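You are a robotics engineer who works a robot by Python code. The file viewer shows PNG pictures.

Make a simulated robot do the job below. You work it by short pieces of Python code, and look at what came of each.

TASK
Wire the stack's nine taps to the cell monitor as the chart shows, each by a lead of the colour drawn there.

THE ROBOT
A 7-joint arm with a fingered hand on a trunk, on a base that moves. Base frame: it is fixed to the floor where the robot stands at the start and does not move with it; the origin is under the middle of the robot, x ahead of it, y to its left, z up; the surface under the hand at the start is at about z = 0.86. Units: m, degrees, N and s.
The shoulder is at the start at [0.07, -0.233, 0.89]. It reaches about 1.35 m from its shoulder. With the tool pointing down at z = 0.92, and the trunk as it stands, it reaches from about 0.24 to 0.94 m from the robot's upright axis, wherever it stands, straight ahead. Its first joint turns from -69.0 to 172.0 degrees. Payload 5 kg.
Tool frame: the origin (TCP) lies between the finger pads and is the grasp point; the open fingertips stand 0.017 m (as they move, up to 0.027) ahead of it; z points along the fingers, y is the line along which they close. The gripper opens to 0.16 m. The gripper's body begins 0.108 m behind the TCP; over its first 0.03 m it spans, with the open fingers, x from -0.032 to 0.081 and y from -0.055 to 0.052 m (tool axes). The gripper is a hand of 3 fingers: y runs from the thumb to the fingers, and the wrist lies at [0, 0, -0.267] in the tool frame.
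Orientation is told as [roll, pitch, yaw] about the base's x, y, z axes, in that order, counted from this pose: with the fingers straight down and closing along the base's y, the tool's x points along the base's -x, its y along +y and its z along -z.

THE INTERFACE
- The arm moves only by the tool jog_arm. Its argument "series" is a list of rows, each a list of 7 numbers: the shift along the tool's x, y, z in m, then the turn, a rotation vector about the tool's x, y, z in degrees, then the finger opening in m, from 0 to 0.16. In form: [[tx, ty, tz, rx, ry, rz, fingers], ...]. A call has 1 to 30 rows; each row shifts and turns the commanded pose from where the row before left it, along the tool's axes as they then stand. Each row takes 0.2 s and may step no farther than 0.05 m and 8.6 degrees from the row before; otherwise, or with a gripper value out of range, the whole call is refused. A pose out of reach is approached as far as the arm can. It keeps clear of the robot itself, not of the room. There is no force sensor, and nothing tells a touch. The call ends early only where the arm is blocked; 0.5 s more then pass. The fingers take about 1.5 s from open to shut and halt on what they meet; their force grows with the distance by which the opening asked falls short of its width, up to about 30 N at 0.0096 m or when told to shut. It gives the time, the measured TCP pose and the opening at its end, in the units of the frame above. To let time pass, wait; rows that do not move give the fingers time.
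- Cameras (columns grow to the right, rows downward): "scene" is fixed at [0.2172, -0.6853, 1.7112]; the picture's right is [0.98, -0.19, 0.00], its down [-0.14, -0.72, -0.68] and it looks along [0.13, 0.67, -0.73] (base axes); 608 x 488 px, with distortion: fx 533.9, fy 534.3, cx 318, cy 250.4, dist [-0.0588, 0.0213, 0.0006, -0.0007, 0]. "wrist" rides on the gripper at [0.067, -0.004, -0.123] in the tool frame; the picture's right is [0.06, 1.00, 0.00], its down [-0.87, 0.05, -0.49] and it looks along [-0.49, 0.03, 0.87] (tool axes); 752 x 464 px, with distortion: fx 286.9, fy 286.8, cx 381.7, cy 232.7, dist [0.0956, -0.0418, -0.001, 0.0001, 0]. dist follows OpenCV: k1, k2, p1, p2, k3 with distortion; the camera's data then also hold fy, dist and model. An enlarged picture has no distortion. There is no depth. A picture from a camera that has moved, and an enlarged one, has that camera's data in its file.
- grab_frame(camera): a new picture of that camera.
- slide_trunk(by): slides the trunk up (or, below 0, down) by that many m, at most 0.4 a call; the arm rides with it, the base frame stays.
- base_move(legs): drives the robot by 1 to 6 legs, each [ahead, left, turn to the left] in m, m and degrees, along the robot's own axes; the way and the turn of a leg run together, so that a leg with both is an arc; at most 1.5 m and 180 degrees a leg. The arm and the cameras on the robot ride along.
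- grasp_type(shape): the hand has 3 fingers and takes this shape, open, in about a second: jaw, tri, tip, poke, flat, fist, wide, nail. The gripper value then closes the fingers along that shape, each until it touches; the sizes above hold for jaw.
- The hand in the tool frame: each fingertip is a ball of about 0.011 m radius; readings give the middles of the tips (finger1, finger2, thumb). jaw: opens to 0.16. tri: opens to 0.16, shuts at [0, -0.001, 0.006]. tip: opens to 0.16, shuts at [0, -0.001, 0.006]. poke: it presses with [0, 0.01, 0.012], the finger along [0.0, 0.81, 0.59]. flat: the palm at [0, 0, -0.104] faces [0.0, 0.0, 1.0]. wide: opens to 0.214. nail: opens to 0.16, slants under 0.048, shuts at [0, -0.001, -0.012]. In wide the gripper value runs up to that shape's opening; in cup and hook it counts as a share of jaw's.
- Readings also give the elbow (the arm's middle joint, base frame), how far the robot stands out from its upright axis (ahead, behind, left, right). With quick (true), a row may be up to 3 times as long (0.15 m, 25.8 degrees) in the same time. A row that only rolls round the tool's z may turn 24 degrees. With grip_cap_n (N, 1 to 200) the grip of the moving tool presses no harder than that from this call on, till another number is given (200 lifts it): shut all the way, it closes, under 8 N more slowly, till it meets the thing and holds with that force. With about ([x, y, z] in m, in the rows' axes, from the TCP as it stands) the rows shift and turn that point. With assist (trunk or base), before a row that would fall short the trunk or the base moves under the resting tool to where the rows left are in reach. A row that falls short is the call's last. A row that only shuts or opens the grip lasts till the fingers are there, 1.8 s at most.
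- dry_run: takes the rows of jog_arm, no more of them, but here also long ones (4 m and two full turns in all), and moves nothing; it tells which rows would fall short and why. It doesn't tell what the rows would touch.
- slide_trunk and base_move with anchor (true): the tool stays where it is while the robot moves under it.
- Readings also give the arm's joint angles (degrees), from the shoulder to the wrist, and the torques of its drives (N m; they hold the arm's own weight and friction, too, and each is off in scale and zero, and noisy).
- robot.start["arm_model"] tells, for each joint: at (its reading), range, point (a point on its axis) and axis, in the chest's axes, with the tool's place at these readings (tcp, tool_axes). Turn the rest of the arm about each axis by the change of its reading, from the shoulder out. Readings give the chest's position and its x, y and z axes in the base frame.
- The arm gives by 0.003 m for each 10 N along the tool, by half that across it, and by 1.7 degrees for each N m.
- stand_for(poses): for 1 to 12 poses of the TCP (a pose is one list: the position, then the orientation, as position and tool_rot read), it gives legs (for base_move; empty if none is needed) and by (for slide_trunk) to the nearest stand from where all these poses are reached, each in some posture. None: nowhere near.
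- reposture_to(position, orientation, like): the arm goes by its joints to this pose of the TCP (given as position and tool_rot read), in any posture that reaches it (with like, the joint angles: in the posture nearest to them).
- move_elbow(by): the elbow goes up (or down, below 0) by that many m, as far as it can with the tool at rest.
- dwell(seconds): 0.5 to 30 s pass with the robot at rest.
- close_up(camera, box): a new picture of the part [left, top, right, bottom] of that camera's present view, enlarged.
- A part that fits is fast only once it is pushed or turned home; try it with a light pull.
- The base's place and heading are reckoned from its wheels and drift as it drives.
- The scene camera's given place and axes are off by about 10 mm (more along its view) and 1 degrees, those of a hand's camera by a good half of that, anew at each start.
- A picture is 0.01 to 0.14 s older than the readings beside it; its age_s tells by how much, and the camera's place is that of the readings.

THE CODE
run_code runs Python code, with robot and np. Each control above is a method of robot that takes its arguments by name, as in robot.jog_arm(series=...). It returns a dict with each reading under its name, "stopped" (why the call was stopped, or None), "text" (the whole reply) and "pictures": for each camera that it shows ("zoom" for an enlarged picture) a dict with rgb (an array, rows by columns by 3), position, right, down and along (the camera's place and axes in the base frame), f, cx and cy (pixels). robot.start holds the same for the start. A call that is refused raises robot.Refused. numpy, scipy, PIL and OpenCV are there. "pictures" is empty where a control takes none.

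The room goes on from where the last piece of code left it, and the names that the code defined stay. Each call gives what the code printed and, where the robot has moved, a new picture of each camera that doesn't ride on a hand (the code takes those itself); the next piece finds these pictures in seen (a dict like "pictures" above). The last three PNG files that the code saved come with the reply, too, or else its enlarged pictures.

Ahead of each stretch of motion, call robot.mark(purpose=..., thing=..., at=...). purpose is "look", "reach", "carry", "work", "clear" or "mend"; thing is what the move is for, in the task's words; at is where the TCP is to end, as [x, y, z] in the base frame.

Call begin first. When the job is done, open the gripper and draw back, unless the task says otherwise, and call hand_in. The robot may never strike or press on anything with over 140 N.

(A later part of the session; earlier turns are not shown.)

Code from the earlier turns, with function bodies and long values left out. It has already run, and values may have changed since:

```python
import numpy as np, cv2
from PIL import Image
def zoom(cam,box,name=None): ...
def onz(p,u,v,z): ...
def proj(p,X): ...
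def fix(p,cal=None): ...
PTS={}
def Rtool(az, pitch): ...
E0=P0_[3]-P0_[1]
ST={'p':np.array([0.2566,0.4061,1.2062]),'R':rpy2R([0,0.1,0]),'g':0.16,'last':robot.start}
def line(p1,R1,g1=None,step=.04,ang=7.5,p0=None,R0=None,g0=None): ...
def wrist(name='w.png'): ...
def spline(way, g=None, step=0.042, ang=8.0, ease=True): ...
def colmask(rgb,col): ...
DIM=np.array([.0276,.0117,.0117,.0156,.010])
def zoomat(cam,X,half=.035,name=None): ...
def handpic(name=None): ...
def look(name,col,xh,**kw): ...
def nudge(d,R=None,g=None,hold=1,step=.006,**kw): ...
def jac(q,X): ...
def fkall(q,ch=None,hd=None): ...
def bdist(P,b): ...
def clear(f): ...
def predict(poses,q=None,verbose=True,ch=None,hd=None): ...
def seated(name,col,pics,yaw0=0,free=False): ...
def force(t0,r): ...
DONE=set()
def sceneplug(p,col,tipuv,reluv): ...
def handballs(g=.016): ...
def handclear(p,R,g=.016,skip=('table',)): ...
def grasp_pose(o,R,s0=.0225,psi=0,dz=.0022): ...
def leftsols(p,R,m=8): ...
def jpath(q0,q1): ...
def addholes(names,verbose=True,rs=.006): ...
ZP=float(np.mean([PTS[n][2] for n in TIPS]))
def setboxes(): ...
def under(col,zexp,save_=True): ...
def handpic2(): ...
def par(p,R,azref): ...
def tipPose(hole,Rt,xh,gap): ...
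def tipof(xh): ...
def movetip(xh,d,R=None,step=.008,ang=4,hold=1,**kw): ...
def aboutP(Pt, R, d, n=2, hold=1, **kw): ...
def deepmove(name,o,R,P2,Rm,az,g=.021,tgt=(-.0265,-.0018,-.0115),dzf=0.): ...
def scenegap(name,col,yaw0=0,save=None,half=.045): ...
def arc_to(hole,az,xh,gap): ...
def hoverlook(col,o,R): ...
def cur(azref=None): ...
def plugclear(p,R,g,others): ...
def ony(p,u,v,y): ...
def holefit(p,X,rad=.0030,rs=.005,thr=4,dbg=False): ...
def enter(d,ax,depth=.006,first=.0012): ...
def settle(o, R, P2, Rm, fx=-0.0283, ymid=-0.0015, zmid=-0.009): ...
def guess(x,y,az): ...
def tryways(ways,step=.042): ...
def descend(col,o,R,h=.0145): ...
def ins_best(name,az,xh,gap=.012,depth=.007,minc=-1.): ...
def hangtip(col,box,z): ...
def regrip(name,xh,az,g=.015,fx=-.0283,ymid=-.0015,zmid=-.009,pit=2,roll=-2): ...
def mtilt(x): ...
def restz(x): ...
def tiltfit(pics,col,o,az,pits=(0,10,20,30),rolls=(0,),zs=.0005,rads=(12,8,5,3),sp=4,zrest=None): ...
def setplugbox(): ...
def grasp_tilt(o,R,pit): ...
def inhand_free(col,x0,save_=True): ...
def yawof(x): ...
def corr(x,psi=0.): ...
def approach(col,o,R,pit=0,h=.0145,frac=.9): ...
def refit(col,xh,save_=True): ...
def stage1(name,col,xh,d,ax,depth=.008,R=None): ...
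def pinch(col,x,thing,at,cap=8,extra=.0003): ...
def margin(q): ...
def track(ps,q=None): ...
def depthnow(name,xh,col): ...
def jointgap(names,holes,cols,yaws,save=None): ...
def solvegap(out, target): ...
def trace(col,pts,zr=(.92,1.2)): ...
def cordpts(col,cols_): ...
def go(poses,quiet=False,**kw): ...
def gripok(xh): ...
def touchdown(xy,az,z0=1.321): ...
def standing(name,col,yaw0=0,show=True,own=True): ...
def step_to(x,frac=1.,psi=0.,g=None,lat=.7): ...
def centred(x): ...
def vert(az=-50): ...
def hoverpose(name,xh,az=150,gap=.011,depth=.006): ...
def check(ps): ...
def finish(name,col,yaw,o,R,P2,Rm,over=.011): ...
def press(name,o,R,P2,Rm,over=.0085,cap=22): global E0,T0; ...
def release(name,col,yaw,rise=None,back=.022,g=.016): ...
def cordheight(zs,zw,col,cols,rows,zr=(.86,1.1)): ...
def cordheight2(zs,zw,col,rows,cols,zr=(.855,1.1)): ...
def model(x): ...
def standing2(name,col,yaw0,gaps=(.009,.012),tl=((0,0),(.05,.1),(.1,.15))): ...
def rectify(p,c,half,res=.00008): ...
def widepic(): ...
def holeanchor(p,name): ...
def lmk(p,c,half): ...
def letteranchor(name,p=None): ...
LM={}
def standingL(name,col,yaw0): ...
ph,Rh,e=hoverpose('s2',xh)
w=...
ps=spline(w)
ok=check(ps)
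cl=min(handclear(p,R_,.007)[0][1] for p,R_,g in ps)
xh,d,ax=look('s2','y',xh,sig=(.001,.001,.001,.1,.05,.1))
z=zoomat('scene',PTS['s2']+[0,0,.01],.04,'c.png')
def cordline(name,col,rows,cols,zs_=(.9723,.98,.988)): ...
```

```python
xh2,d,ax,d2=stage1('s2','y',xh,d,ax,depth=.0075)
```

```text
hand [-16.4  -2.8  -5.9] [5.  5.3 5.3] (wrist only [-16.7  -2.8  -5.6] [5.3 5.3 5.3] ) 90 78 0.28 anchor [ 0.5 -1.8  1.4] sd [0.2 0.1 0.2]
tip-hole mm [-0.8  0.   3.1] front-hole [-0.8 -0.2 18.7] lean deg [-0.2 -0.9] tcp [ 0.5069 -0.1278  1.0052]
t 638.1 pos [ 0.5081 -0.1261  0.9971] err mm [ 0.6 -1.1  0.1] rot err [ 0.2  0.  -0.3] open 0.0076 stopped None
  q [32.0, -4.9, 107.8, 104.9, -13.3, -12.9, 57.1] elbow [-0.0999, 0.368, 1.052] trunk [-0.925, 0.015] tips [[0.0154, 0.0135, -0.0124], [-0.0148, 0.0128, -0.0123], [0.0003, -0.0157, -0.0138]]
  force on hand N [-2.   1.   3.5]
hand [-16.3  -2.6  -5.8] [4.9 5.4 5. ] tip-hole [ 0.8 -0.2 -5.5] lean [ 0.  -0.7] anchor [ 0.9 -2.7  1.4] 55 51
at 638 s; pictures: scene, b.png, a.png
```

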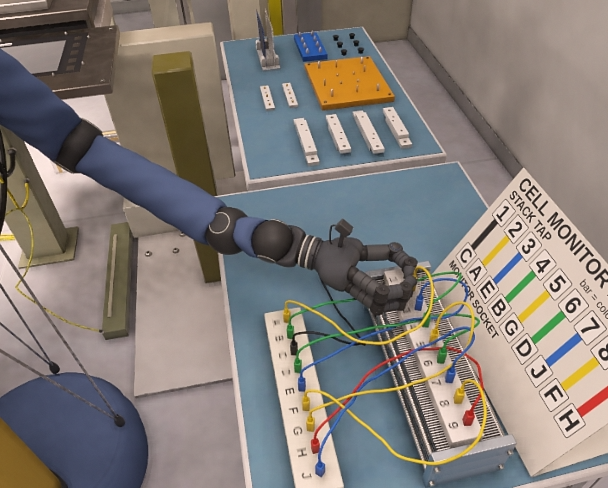

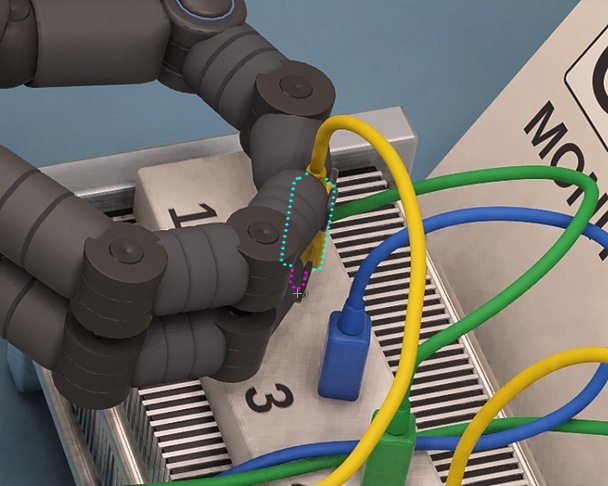

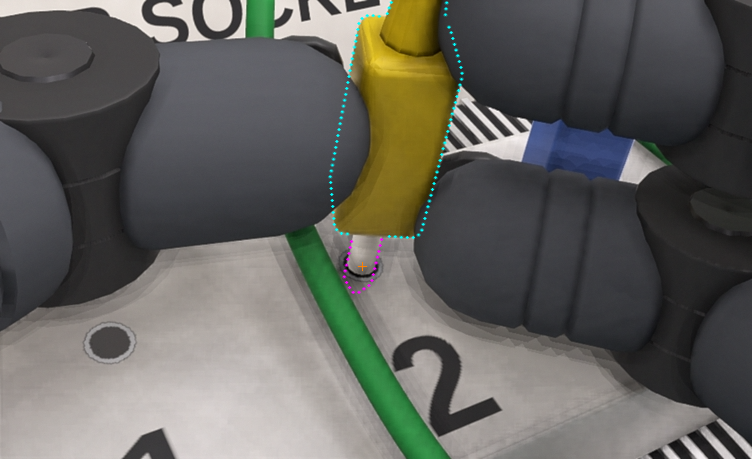

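```python
cordline('s2','g',(245,280,320,360,400,440),(250,480))
r=go(regrip('s2',xh2,150,fx=-.029,ymid=-.0007,zmid=-.008,pit=13,roll=-2))
o,R,P2,Rm=standing2('s2','y',-25,gaps=(.010,),tl=((0,0),(.05,.03)));s_=settle(o,R,P2,Rm,fx=-.029);print(handclear(P2,Rm,.014),s_*1000)
cordline('s2','g',(260,300,340,380,420,450),(200,480))
```

```text
245 306 w 34 [[4.0, 7.0, 1.8], [-2.4, 11.3, 9.5], [-9.1, 15.8, 17.5]] [5.1 6.2 0.5] 0.0
280 323 w 37 [[-2.6, 7.8, 1.8], [-8.6, 12.1, 9.5], [-14.7, 16.6, 17.5]] [-1.6  7.1  0.5] 0.0
320 344 w 38 [[-9.7, 8.5, 1.8], [-15.1, 12.8, 9.5], [-20.8, 17.2, 17.5]] [-8.8  7.8  0.5] 0.0
360 366 w 39 [[-16.4, 9.1, 1.8], [-21.3, 13.3, 9.5], [-26.4, 17.6, 17.5]] [-15.6   8.4   0.5] 0.0
400 389 w 41 [[-22.7, 9.4, 1.8], [-27.1, 13.6, 9.5], [-31.7, 17.9, 17.5]] [-21.9   8.7   0.5] 0.0
440 415 w 43 [[-28.6, 9.5, 1.8], [-32.6, 13.6, 9.5], [-36.7, 18.0, 17.5]] [-28.    8.8   0.5] 0.0
move [ 2.5 -0.6 11.7] [('s3', 6.1), ('strip', 15.0)]
t 639.6 pos [ 0.5091 -0.1254  1.0084] err mm [-0.8  0.2 -0.3] rot err [-0.1 -0.3  0.1] open 0.0153 stopped None
  q [34.7, -3.6, 107.2, 108.6, -9.2, -23.9, 56.6] elbow [-0.0778, 0.3783, 1.0654] trunk [-0.925, 0.015] tips [[0.0151, 0.0174, -0.0122], [-0.0157, 0.0191, -0.0125], [0.0001, -0.0192, -0.013]]
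9.7 [-25.4   3.1   0.9] [0.1 0. ] 119 107 0.35
9.7 [-25.3   3.2   1. ] [0.1 0. ] 121 106 0.35
in tool [-28.2  -1.   -2.8] [ 4.6 10.4  3.7]
[('s3', 6.0), ('strip', 14.3), ('stack', 28.3)] [ 1.3249 -2.9923  0.3409]
260 287 w 30 [[11.2, 8.2, 1.8], [6.1, 11.1, 9.5], [0.8, 14.1, 17.5]] [12.   7.7  0.5] 0.0
300 303 w 32 [[3.7, 9.2, 1.8], [-0.9, 12.1, 9.5], [-5.7, 15.0, 17.5]] [4.5 8.7 0.5] 0.0
340 322 w 34 [[-3.4, 9.9, 1.8], [-7.6, 12.7, 9.5], [-11.9, 15.6, 17.5]] [-2.7  9.4  0.5] 0.0
380 341 w 35 [[-10.2, 10.4, 1.8], [-14.0, 13.1, 9.5], [-17.9, 16.0, 17.5]] [-9.5  9.9  0.5] 0.0
420 362 w 36 [[-16.6, 10.7, 1.8], [-20.0, 13.4, 9.5], [-23.5, 16.3, 17.5]] [-16.   10.2   0.5] 0.0
450 378 w 37 [[-21.2, 10.8, 1.8], [-24.3, 13.6, 9.5], [-27.5, 16.4, 17.5]] [-20.7  10.4   0.5] 0.0
at 640 s; pictures: scene, a.png, b.png
```

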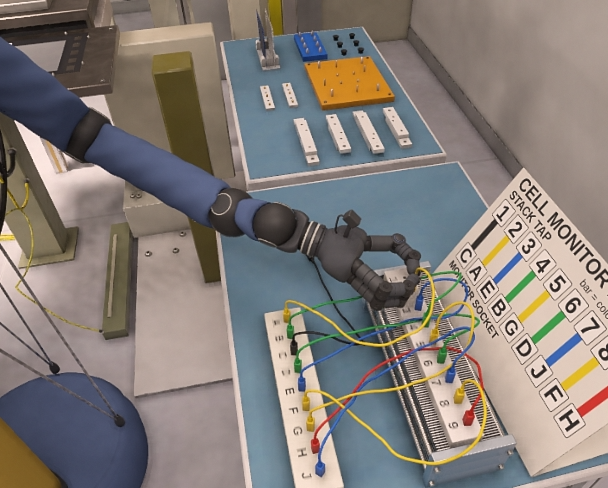

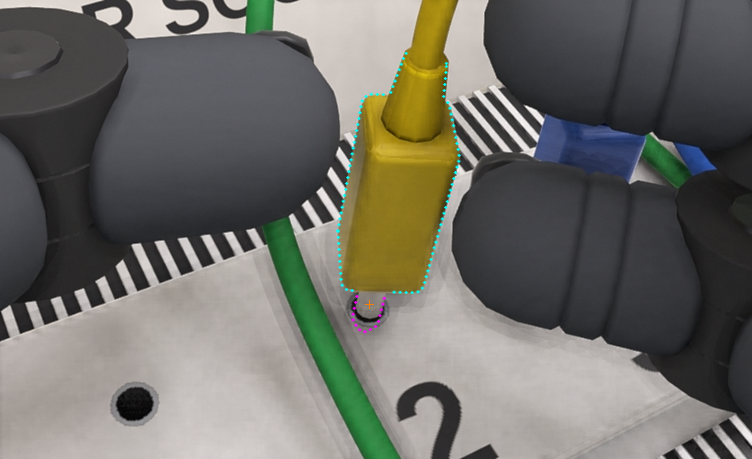

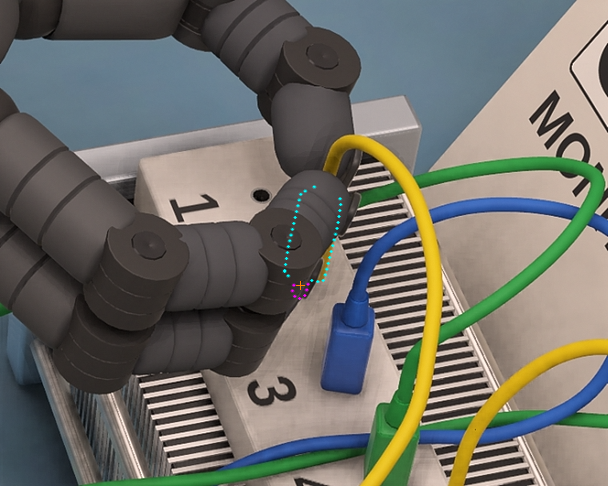

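```python
F,tr=press('s2',o,R,P2,Rm,over=.0125)
o,R,P2,Rm=standing('s2','y',-22,own=False)
```

```text
t 643.8 pos [ 0.5112 -0.1277  0.9979] err mm [ 0.5 -0.8 11. ] rot err [-0.2 -0.6 -0. ] open 0.0021 stopped None
  q [34.7, -3.1, 108.1, 107.0, -9.9, -22.6, 56.5] elbow [-0.0747, 0.3772, 1.0667] trunk [-0.925, 0.015] tips [[0.0146, 0.0051, -0.0131], [-0.0151, 0.0131, -0.012], [-0.0002, -0.0157, -0.0141]]
  force on hand N [ 2.1  3.5 24.8]
gap 9.7 travel [ -2.1   3.3 -10. ] yield 12.2
s2 gap mm -0.24 yaw -28 tilt [ 1.5 -1.6] off [-0.12 -0.13] 42 31 0.61 sd 0.41
anchors [[0.9, -3.4, 1.0]] plug in tool [-29.3  -2.9  -5.3] [ 2.4 13.1  3.6] tcp [ 0.5109 -0.13    0.9978]
at 644 s; pictures: scene, c.png, a.png, b.png
```

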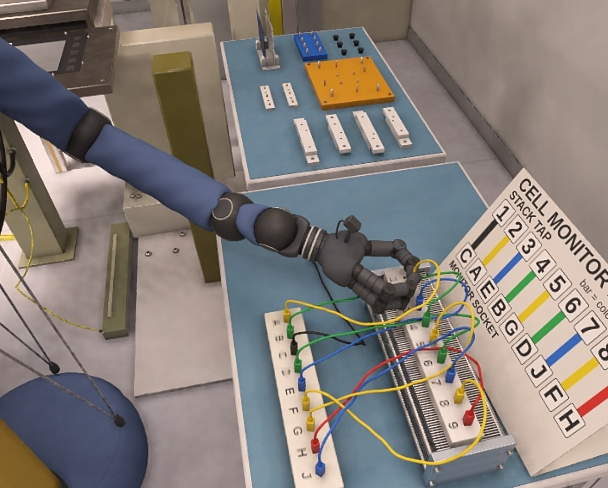

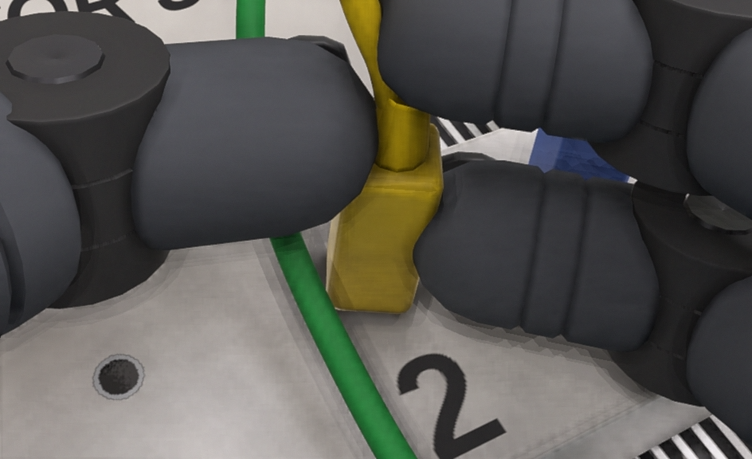

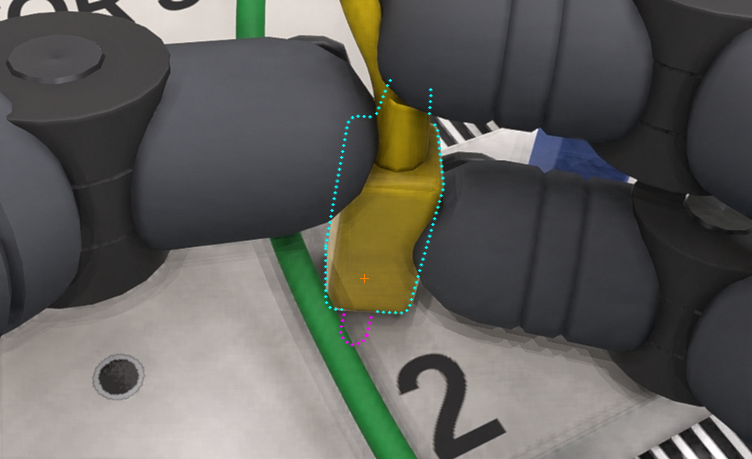

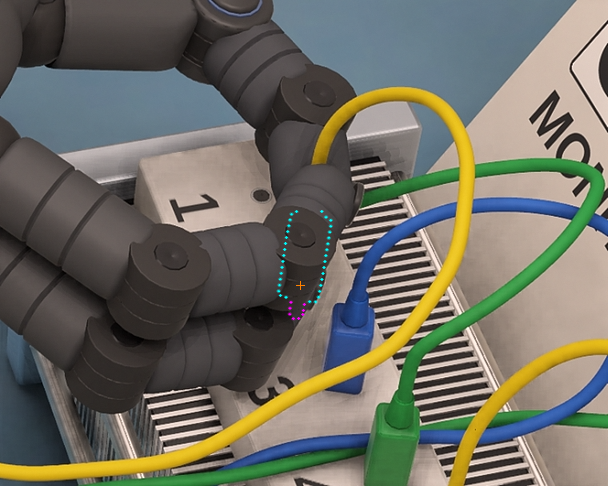

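```python
E0+=.001
o,R,P2,Rm=release('s2','y',-26)
pw=widepic();Image.fromarray(pw['rgb']).save('c.png')
```

```text
rise 12.7
  force on hand N [ 1.1 -0.7  0.8]
s2 gap mm 0.41 yaw -29 tilt [ 0.1 -1.3] off [-0.14  0.07] 116 108 0.38 sd 0.22
anchors [[0.4, -2.3, 0.8]] plug in tool [-32.1  -1.4  17.7] [ 1.  13.9  2.5] tcp [ 0.493  -0.1176  1.0062]
at 646 s; pictures: scene, a.png, b.png, c.png
```

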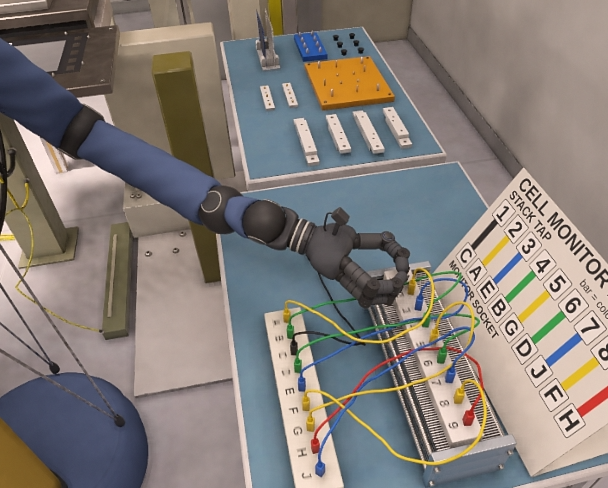

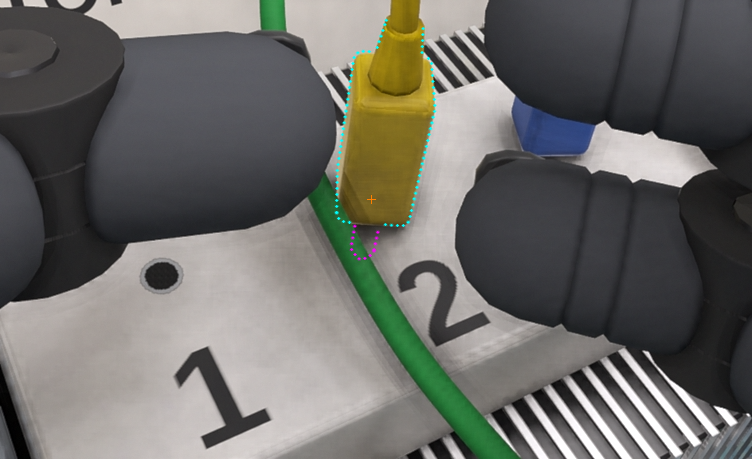

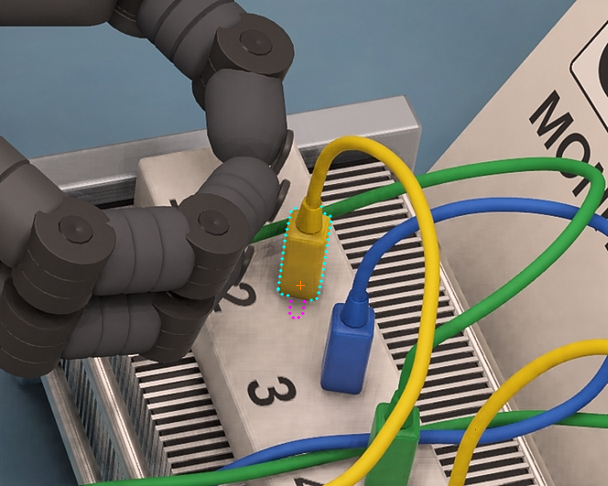

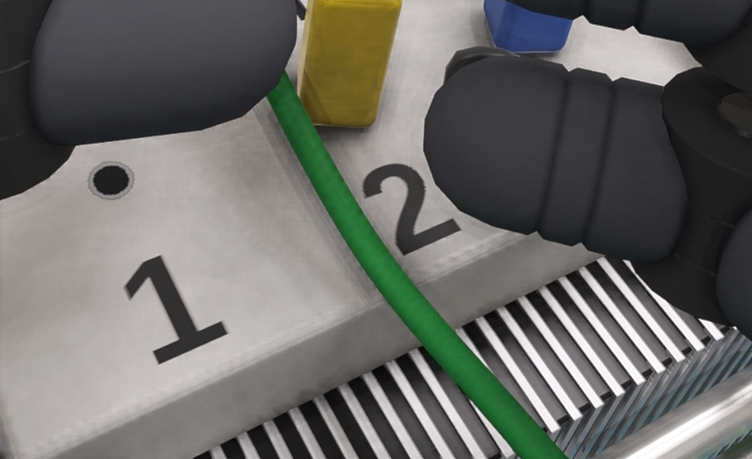

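```python
e_,q=holeanchor(pw,'s1');print(e_*1000,q);pw['position']=pw['position']+e_
c=PTS['s1']+[-.0205,0,0];LM['s1']=(c,lmk(pw,c,.0075));print(letteranchor('s1'))
Image.fromarray(np.clip(rectify(pw,c,.0135),0,255).astype(np.uint8)).save('c.png')
out=jointgap(['s2'],['s1'],['y'],[-27],save={'s2':'b.png'});solvegap(out,'s2')
PTS_=dict(PTS)
zK=z if False else None
print(z['rgb'].shape, 'tool' in z)
```

```text
[ 0.3315 -2.3538  0.7806] 1.0
(array([ 0.0004, -0.0024,  0.0008]), 0.9626424908638)
s2 apparent shift [-0.28  1.52 -1.01] yaw -34 113 77 0.62
s1 hole shift [-0.38  2.36 -0.82]
shift [-1.95  2.84  1.41] gap rel -0.01 res 0.14
(486, 608, 3) False
at 646 s; pictures: c.png, b.png
```

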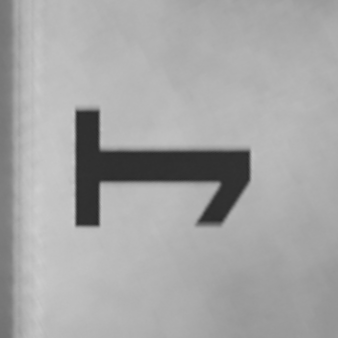

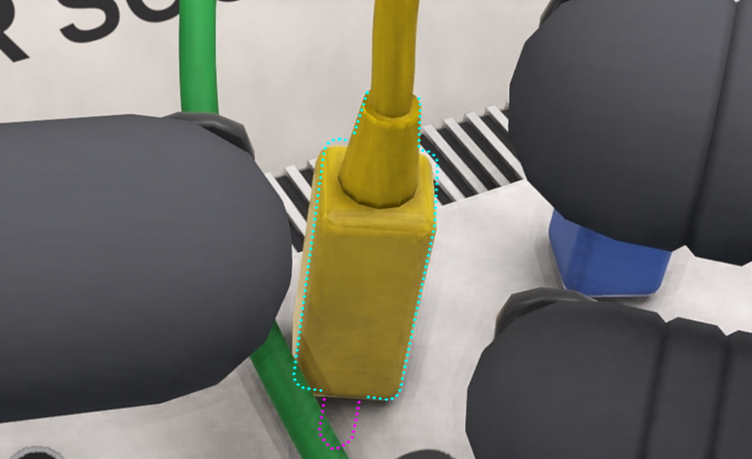

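```python
DONE.add('s2');setplugbox()
zq=fix(zoom('scene',[260,200,400,312]));a_=onz(zq,193,202,ZP);b_=onz(zq,236,270,ZP);dv=(b_-a_)/np.linalg.norm(b_-a_)
o=a_+dv*DIM[3];azk=np.degrees(np.arctan2(dv[1],dv[0]));R=Rtool(azk,0);print(o,azk,np.linalg.norm(b_-a_))
pg,Rg,azg=grasp_tilt(o,R,-2)
w=[cur(-30),[.465,-.09,1.04,-35,72,-2,.019],[.415,0.0,1.06,-52,42,0,.019],[.372,.08,1.0,azg+2,10,0,.019],[pg[0],pg[1],.925,azg,-2,0,.019]]
ps=spline(w);ok=check(ps);cl=min(handclear(p,R_,.019)[0][1] for p,R_,g in ps);print(cl)
if ok and cl>20:
    robot.mark(purpose="reach",thing="free plug of the black lead from socket C",at=[float(v) for v in pg])
    r=go(ps)
    o,R=hoverlook('k',o,R)
```

```text
[0.3596 0.1176 0.8667] -77.14281975987348 0.05214724968042988
14 every row is in reach [ 84.  21. 119. 107.  68. -14.  12.] margin 15 (107, 'stack')
40.6
t 649.3 pos [0.3614 0.1021 0.9247] err mm [-0.9  1.1 -0.3] rot err [-0.  -0.3 -0.3] open 0.0181 stopped None
  q [82.9, 19.6, 117.6, 108.1, 69.6, -15.0, 12.6] elbow [0.2073, 0.4555, 1.453] trunk [-0.925, 0.015] tips [[0.0143, 0.0209, -0.011], [-0.0144, 0.0198, -0.0108], [-0.001, -0.0205, -0.0125]]
k front [0.3578 0.1199 0.8664] az -78.4 pitch -0.1 123 90 0.69
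at 649 s; pictures: scene, a.png
```

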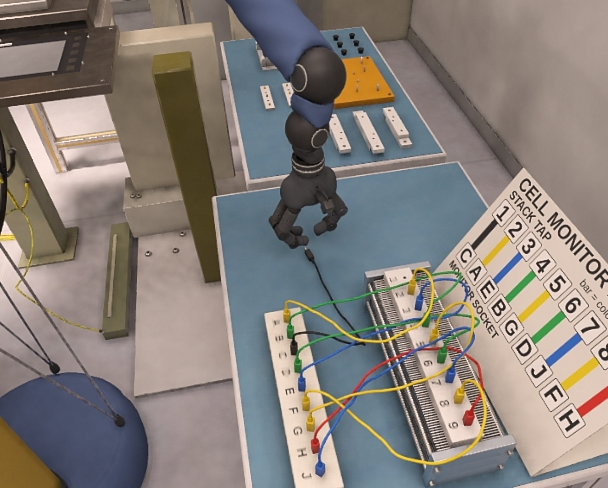

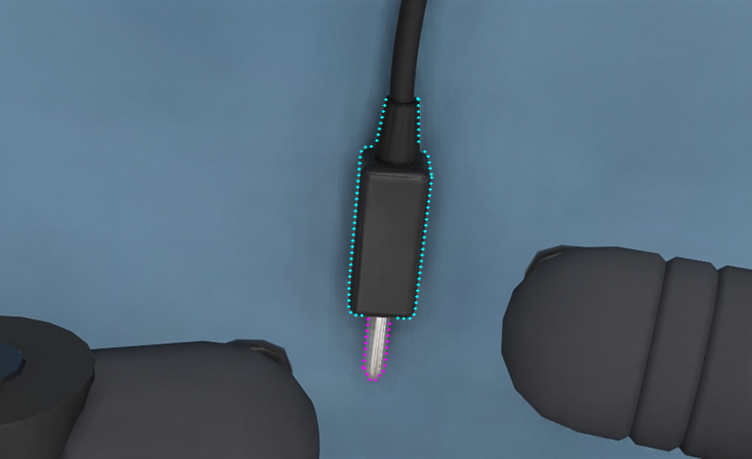

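```python
x=approach('k',o,R,-2)
print(centred(x))
if centred(x): xh=pinch('k',x,"black lead's plug to tap 1",PTS['s1']+[0,0,.025])
z=zoom('scene',[270,250,450,394],'b.png')
```

```text
k in hand [-18.7  -2.    9.1] [-0.7  1.7  0.3] 152 125 0.41
corr [-1.7 -0.9 14.1] 0.3
k in hand [-18.6   0.2  -3.7] [-1.4  1.2  0.6] 148 134 0.36
corr [-1.6  1.4  1.3] 0.6 None
True
t 653.8 pos [0.3591 0.1039 0.8846] err mm [-1.3  0.2 -0.4] rot err [-0.2 -0.1  0.1] open 0.0086 stopped None
  q [80.0, 19.7, 120.9, 105.2, 67.3, -17.1, 16.0] elbow [0.2062, 0.4503, 1.4266] trunk [-0.925, 0.015] tips [[0.0152, 0.0146, -0.0121], [-0.0143, 0.0146, -0.0116], [0.0003, -0.0163, -0.0137]]
k in hand [-16.7  -2.1  -6.7] [5.2 1.  3.9] tip [-32.3  -3.1  -6.5] 104 87 0.49
at 654 s; pictures: scene, a.png, b.png
```

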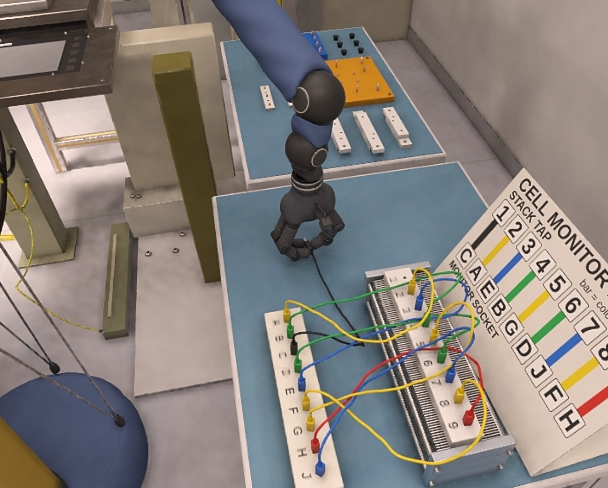

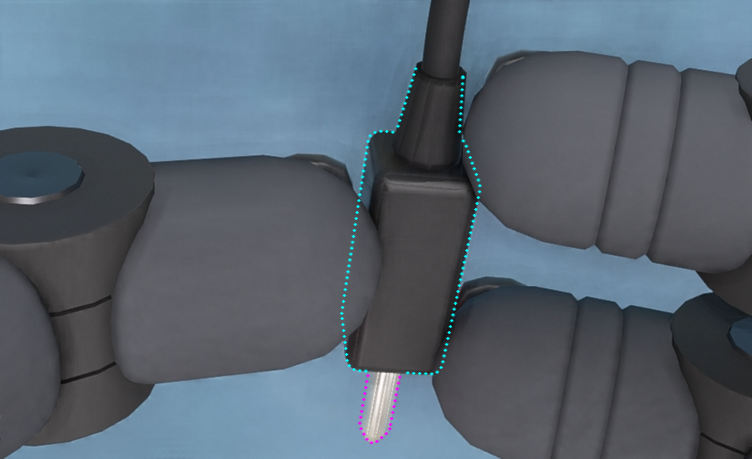

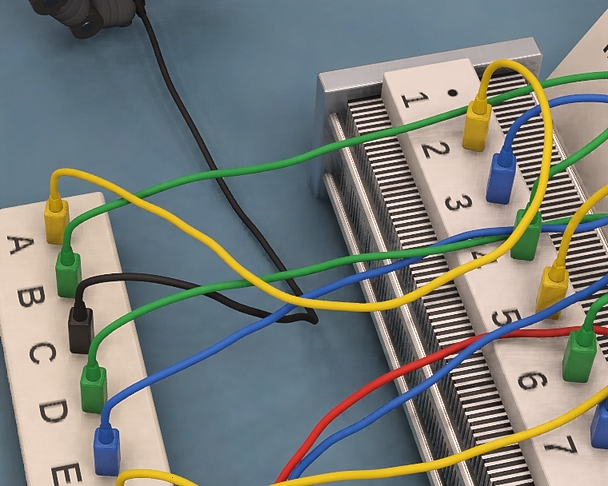

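```python
ph,Rh,e=hoverpose('s1',xh);print(e)
w=[cur(-78),[.362,.085,.97,-78,14,0,0],[.378,.035,1.06,-76,52,0,0],[.415,-.03,1.085,-63,80,-2,0],[.468,-.078,1.068,-42,e[4],e[5],0],[e[0],e[1]-.002,e[2]+.02,*e[3:6],0]]
ps=spline(w);ok=check(ps);cl=min(handclear(p,R_,.007)[0][1] for p,R_,g in ps);print(cl)
if ok and cl>8:
    robot.mark(purpose="carry",thing="black lead's plug to tap 1",at=[float(v) for v in ph])
    r=go(ps+[ps[-1]])
    zs=fix(zoom('scene',[340,215,490,335],'b.png'));zw=fix(zoom('wrist',[280,210,520,358],'c.png'))
```

```text
tilt 0.2 pitch 1.0 roll -4.0 [('strip', 0.8), ('s2', 6.7), ('stack', 13.7)]
[0.5077517250108756, -0.08775422636120174, 1.0143102820166365, -30.0, 89.0, -4.000000000000001, 0.0]
16 every row is in reach [ 26.  -9.  97. 107.  -4.  -8.  62.] margin 10 (62, 'stack')
11.3
t 657.7 pos [ 0.5059 -0.0907  1.0321] err mm [-1.9 -0.9 -2.2] rot err [ 0.1 -0.2 -0. ] open 0.0085 stopped None
  q [26.9, -8.6, 98.3, 107.2, -5.8, -8.2, 61.4] elbow [-0.1507, 0.3484, 1.0334] trunk [-0.925, 0.015] tips [[0.0152, 0.0146, -0.0121], [-0.0143, 0.0146, -0.0116], [0.0003, -0.0163, -0.0137]]
at 658 s; pictures: scene, b.png, c.png
```

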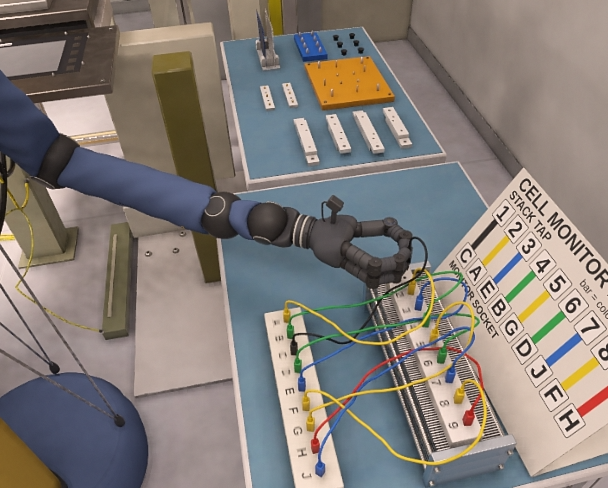

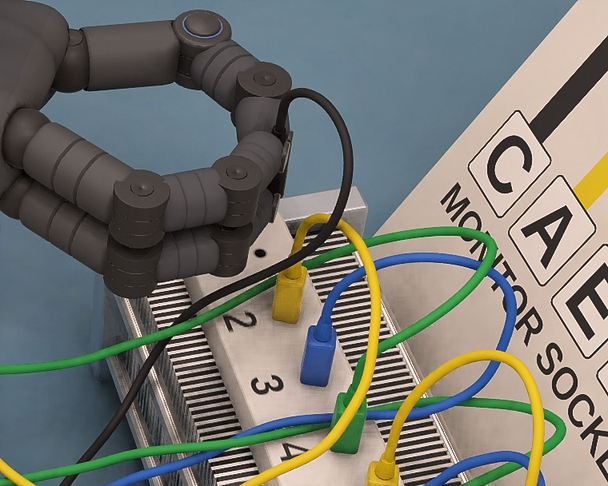

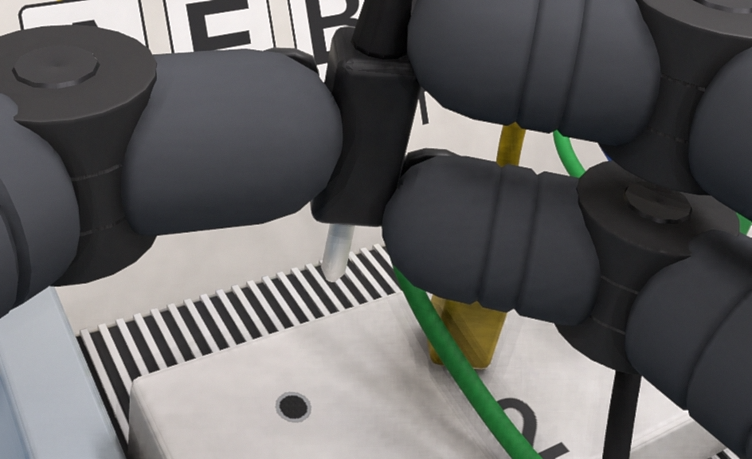

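```python
r=go(line(ph+[0,-.002,0],Rh,step=.012)+[(ph+[0,-.002,0],Rh,0.)],quiet=True)
xh,d,ax=look('s1','k',xh,sig=(.001,.001,.001,.1,.05,.1),usescene=False)
r=movetip(xh,(-d+ax*.003)*[.85,.85,1],quiet=True)
xh,d,ax=look('s1','k',xh,sig=(.001,.001,.0007,.1,.04,.1),usescene=False)
```

```text
hand [-16.5  -2.5  -6.5] [3.3 0.7 5.2] (wrist only [-16.5  -2.5  -6.5] [3.3 0.7 5.2] ) 71 63 0.3 anchor [ 0.6 -1.3  1.2] sd [0.4 0.1 0.5]
tip-hole mm [-0.1 -1.6 10.2] front-hole [-0.2 -2.  25.8] lean deg [-0.3 -1.3] tcp [ 0.5071 -0.0929  1.0128]
hand [-16.6  -2.5  -6.6] [ 3.3 -0.9  5.5] (wrist only [-16.6  -2.5  -6.6] [ 3.3 -0.9  5.5] ) 62 56 0.32 anchor [ 0.1 -1.1  0.8] sd [0.4 0.1 0.4]
tip-hole mm [0.5 0.4 2.7] front-hole [ 0.7 -0.3 18.3] lean deg [ 1.  -2.3] tcp [ 0.5081 -0.0914  1.0055]
at 659 s; pictures: scene, a.png, b.png
```

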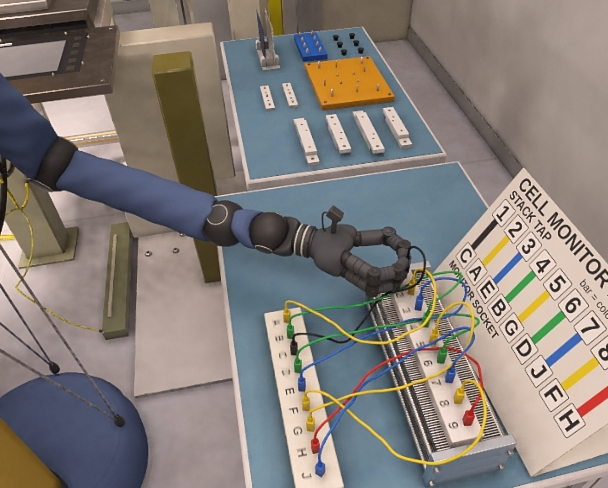

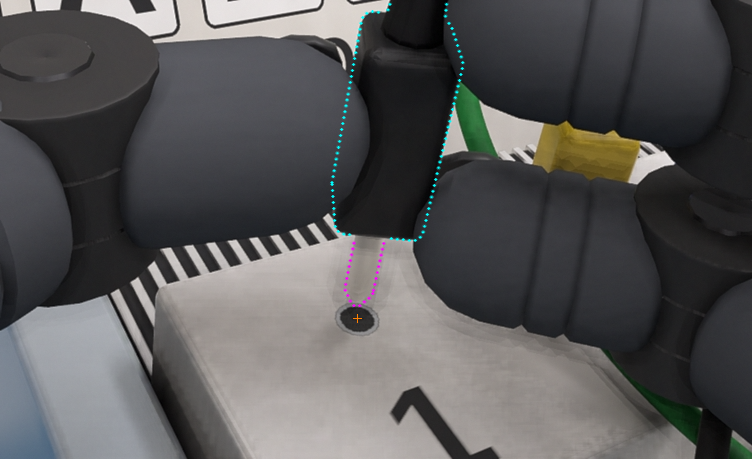

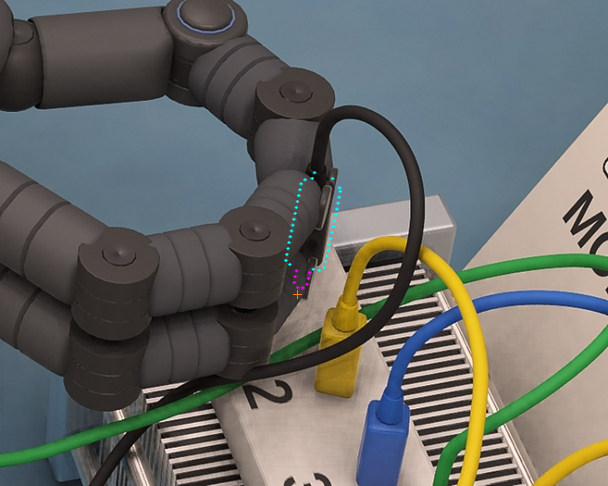

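```python
robot.mark(purpose="work",thing="plug into tap 1",at=[float(v) for v in ST['p']-[0,0,.009]])
r=enter(d,ax,depth=.0075)
xh2,d2=depthnow('s1',xh,'k');z=zoomat('scene',PTS['s1']+[0,0,.018],.035,'b.png')
```

```text
t 660.0 pos [ 0.5054 -0.0897  0.9983] err mm [-1.8 -1.2  1.4] rot err [-0.2  0.1  0.1] open 0.0081 stopped None
  q [25.9, -8.8, 98.7, 103.7, -6.2, -4.5, 62.0] elbow [-0.158, 0.3379, 1.0302] trunk [-0.925, 0.015] tips [[0.0152, 0.0146, -0.0121], [-0.0149, 0.013, -0.0113], [0.0003, -0.0163, -0.0137]]
  force on hand N [ 0.4 -0.6  3.3]
hand [-16.1  -2.8  -6.6] [ 4.1 -0.9  6.3] tip-hole [-1.5  1.2 -3.4] lean [ 0.6 -3.1] anchor [ 0.7 -1.7  1.8] 45 37
at 660 s; pictures: scene, a.png, b.png
```

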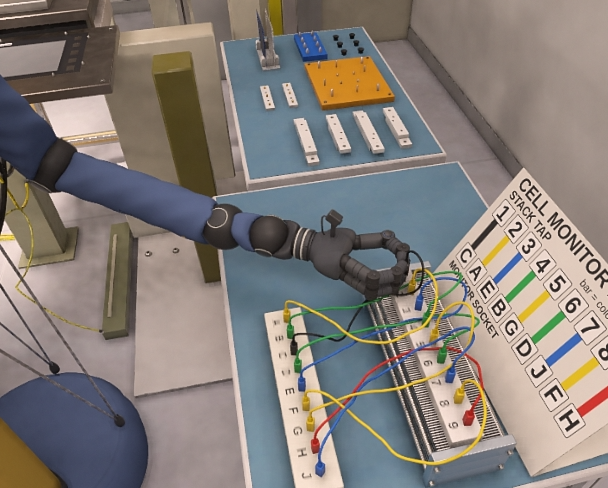

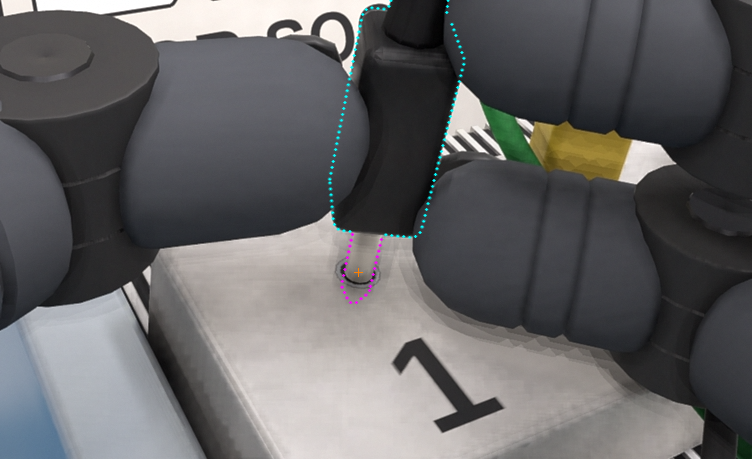

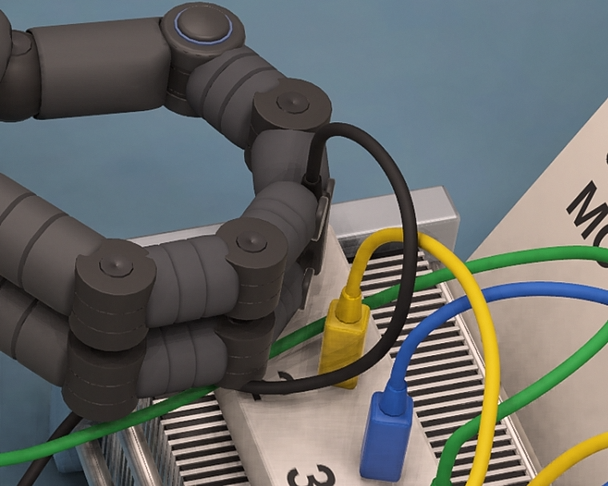

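```python
t0=ST['last']['joint torques'];r=nudge([.0003,0,-.0025]);force(t0,r)
xh2,d2=depthnow('s1',xh2,'k');print(letteranchor('s1'))
```

```text
t 660.5 pos [ 0.5061 -0.0886  0.998 ] err mm [-1.4 -0.1  3.6] rot err [-0.2  0.1 -0. ] open 0.0074 stopped None
  q [25.9, -8.7, 98.6, 103.5, -6.1, -4.4, 61.8] elbow [-0.1561, 0.3383, 1.0263] trunk [-0.925, 0.015] tips [[0.0152, 0.0146, -0.0121], [-0.0149, 0.013, -0.0113], [0.0003, -0.0163, -0.0137]]
  force on hand N [-2.5  0.4  3.1]
hand [-16.2  -2.7  -6.6] [ 4.7 -0.8  5.9] tip-hole [ 0.2  0.1 -5.5] lean [ 0.8 -2.4] anchor [ 0.6 -1.2  1.4] 47 39
(array([ 0.0003, -0.0011,  0.001 ]), 0.9564038515090942)
at 661 s; pictures: scene, a.png
```

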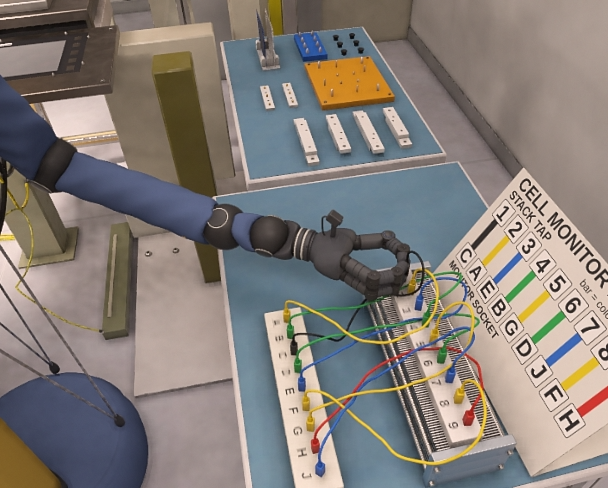

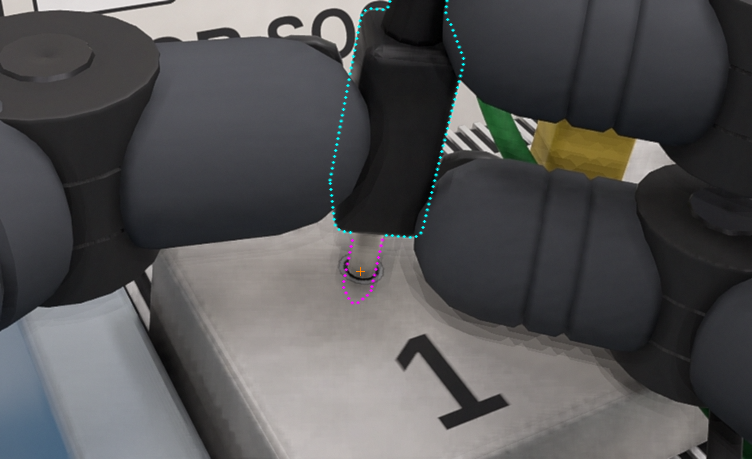

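```python
ps=regrip('s1',xh2,150,fx=-.029,ymid=-.0007,zmid=-.009,pit=11,roll=-2)
ps=[(p+[0,0,h],R_,g) for (p,R_,g),h in zip(ps,(.001,.002,.003,.003,.003))]
r=go(ps)
o,R,P2,Rm=standingL('s1','k',-24);s_=settle(o,R,P2,Rm,fx=-.029);print(handclear(P2,Rm,.014),s_*1000)
```

```text
move [ 4.  -1.7 11.2] [('s2', 3.3), ('strip', 14.5)]
t 661.7 pos [ 0.5101 -0.0914  1.0079] err mm [-1.4 -1.2 -0.7] rot err [ 0.  -0.2 -0.3] open 0.0155 stopped None
  q [29.8, -7.4, 98.9, 108.6, -1.7, -19.3, 59.7] elbow [-0.1281, 0.36, 1.0419] trunk [-0.925, 0.015] tips [[0.0153, 0.0177, -0.0121], [-0.0152, 0.018, -0.0123], [0.0002, -0.0203, -0.0136]]
s1 gap mm 11.59 yaw -31 tilt [-1.5  0.4] off [0.04 0.05] 98 76 0.36 sd 0.86
letter anchor [-0.  -1.5  0.7] 0.96 plug in tool [-28.5  -2.5  -5.5] [-1.7 11.2  0.4] tcp [ 0.5107 -0.093   1.0092]
[('s2', 4.3), ('strip', 15.8), ('stack', 29.8)] [0.077  1.0902 0.5283]
at 662 s; pictures: scene, a.png, b.png
```

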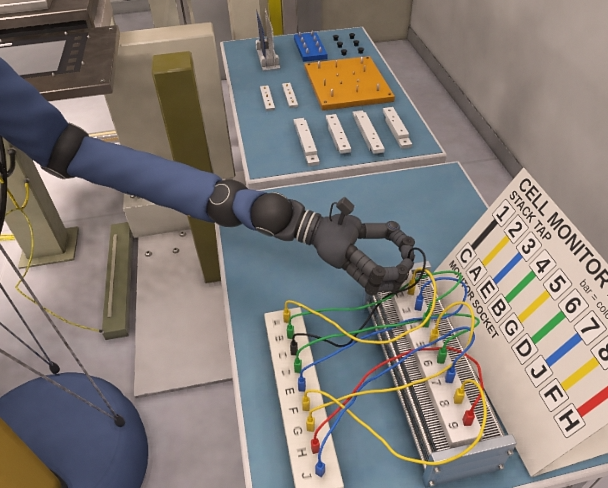

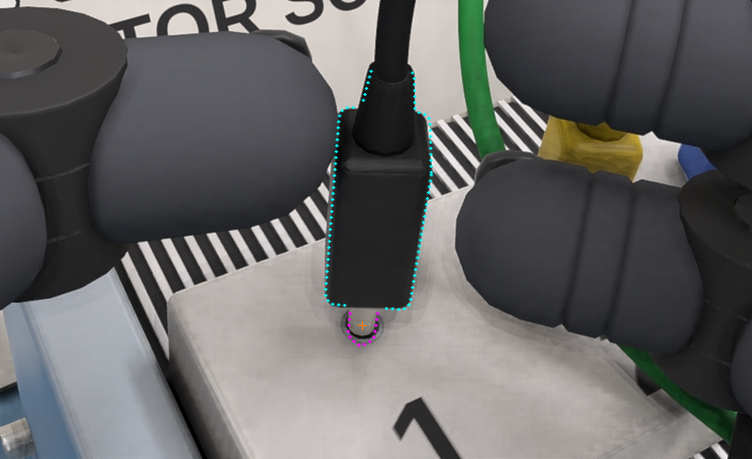

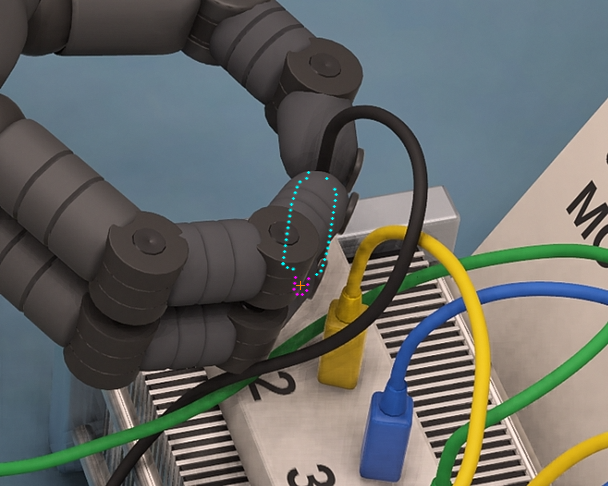

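```python
F,tr=press('s1',o,R,P2,Rm,over=.0115)
o,R,P2,Rm=standingL('s1','k',-26);print(handclear(P2,Rm,.004))
```

```text
t 665.9 pos [ 0.5102 -0.0909  0.997 ] err mm [-1.1 -0.8 11. ] rot err [ 0.1 -0.3 -0.2] open 0.0029 stopped None
  q [29.5, -7.2, 99.1, 106.9, -1.8, -17.8, 60.0] elbow [-0.1313, 0.359, 1.0443] trunk [-0.925, 0.015] tips [[0.0155, 0.0067, -0.0137], [-0.0146, 0.0129, -0.0121], [0.0002, -0.0156, -0.0142]]
  force on hand N [-1.7  1.7 25.9]
gap 11.6 travel [ -0.3   0.1 -11.2] yield 11.9
s1 gap mm 0.17 yaw -26 tilt [-0.8 -0.1] off [0.06 0.06] 43 28 0.7 sd 0.39
letter anchor [-0.2 -2.6  1.2] 0.96 plug in tool [-28.7  -1.4  -5.1] [ 3.8 11.2  0.7] tcp [ 0.5108 -0.0922  0.998 ]
[('s2', 4.0), ('strip', 4.5), ('stack', 18.5)]
at 666 s; pictures: scene, c.png, a.png, b.png
```

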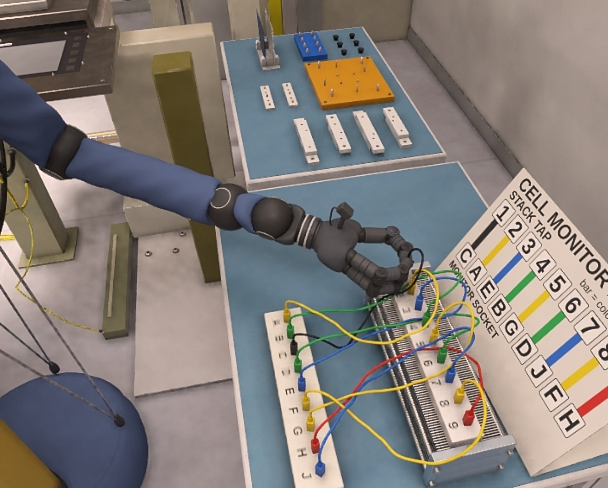

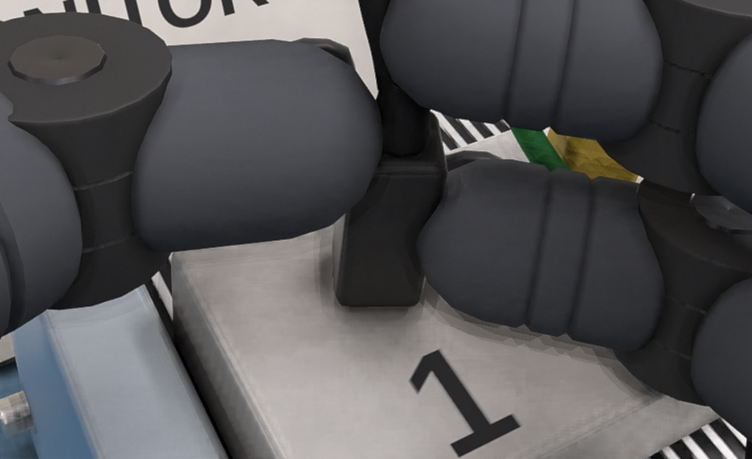

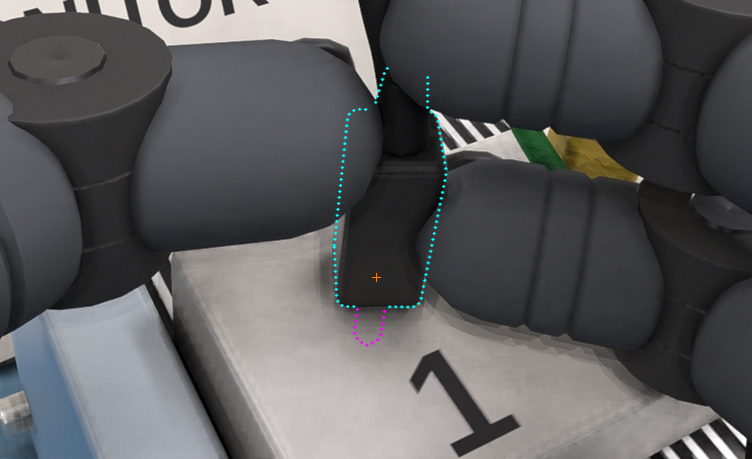

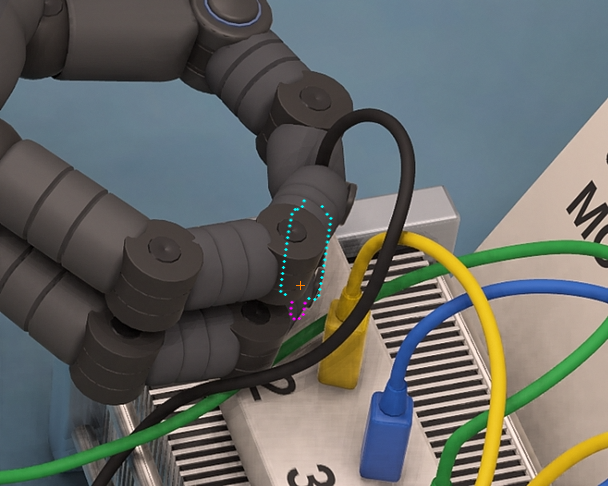

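```python
E0+=.001
release('s1','k',-26)
o,R,P2,Rm=standingL('s1','k',-26);pw=wrist('c.png')
```

```text
rise 12.4
  force on hand N [0.9 0.1 2.9]
s1 gap mm -0.35 yaw -31 tilt [-0.4  0.3] off [0.04 0.08] 65 54 0.59 sd 0.46
anchors [] plug in tool [-32.   -1.9  19. ] [-0.6 10.9  1.4] tcp [ 0.4908 -0.0808  1.0052]
s1 gap mm 0.15 yaw -27 tilt [-0.8 -0.9] off [0.04 0.03] 71 57 0.38 sd 0.42
letter anchor [ 0.4 -2.4  1.5] 0.81 plug in tool [-32.1  -2.3  18.8] [ 3.4 12.2  1.3] tcp [ 0.4908 -0.0813  1.0058]
at 668 s; pictures: scene, a.png, b.png, c.png
```

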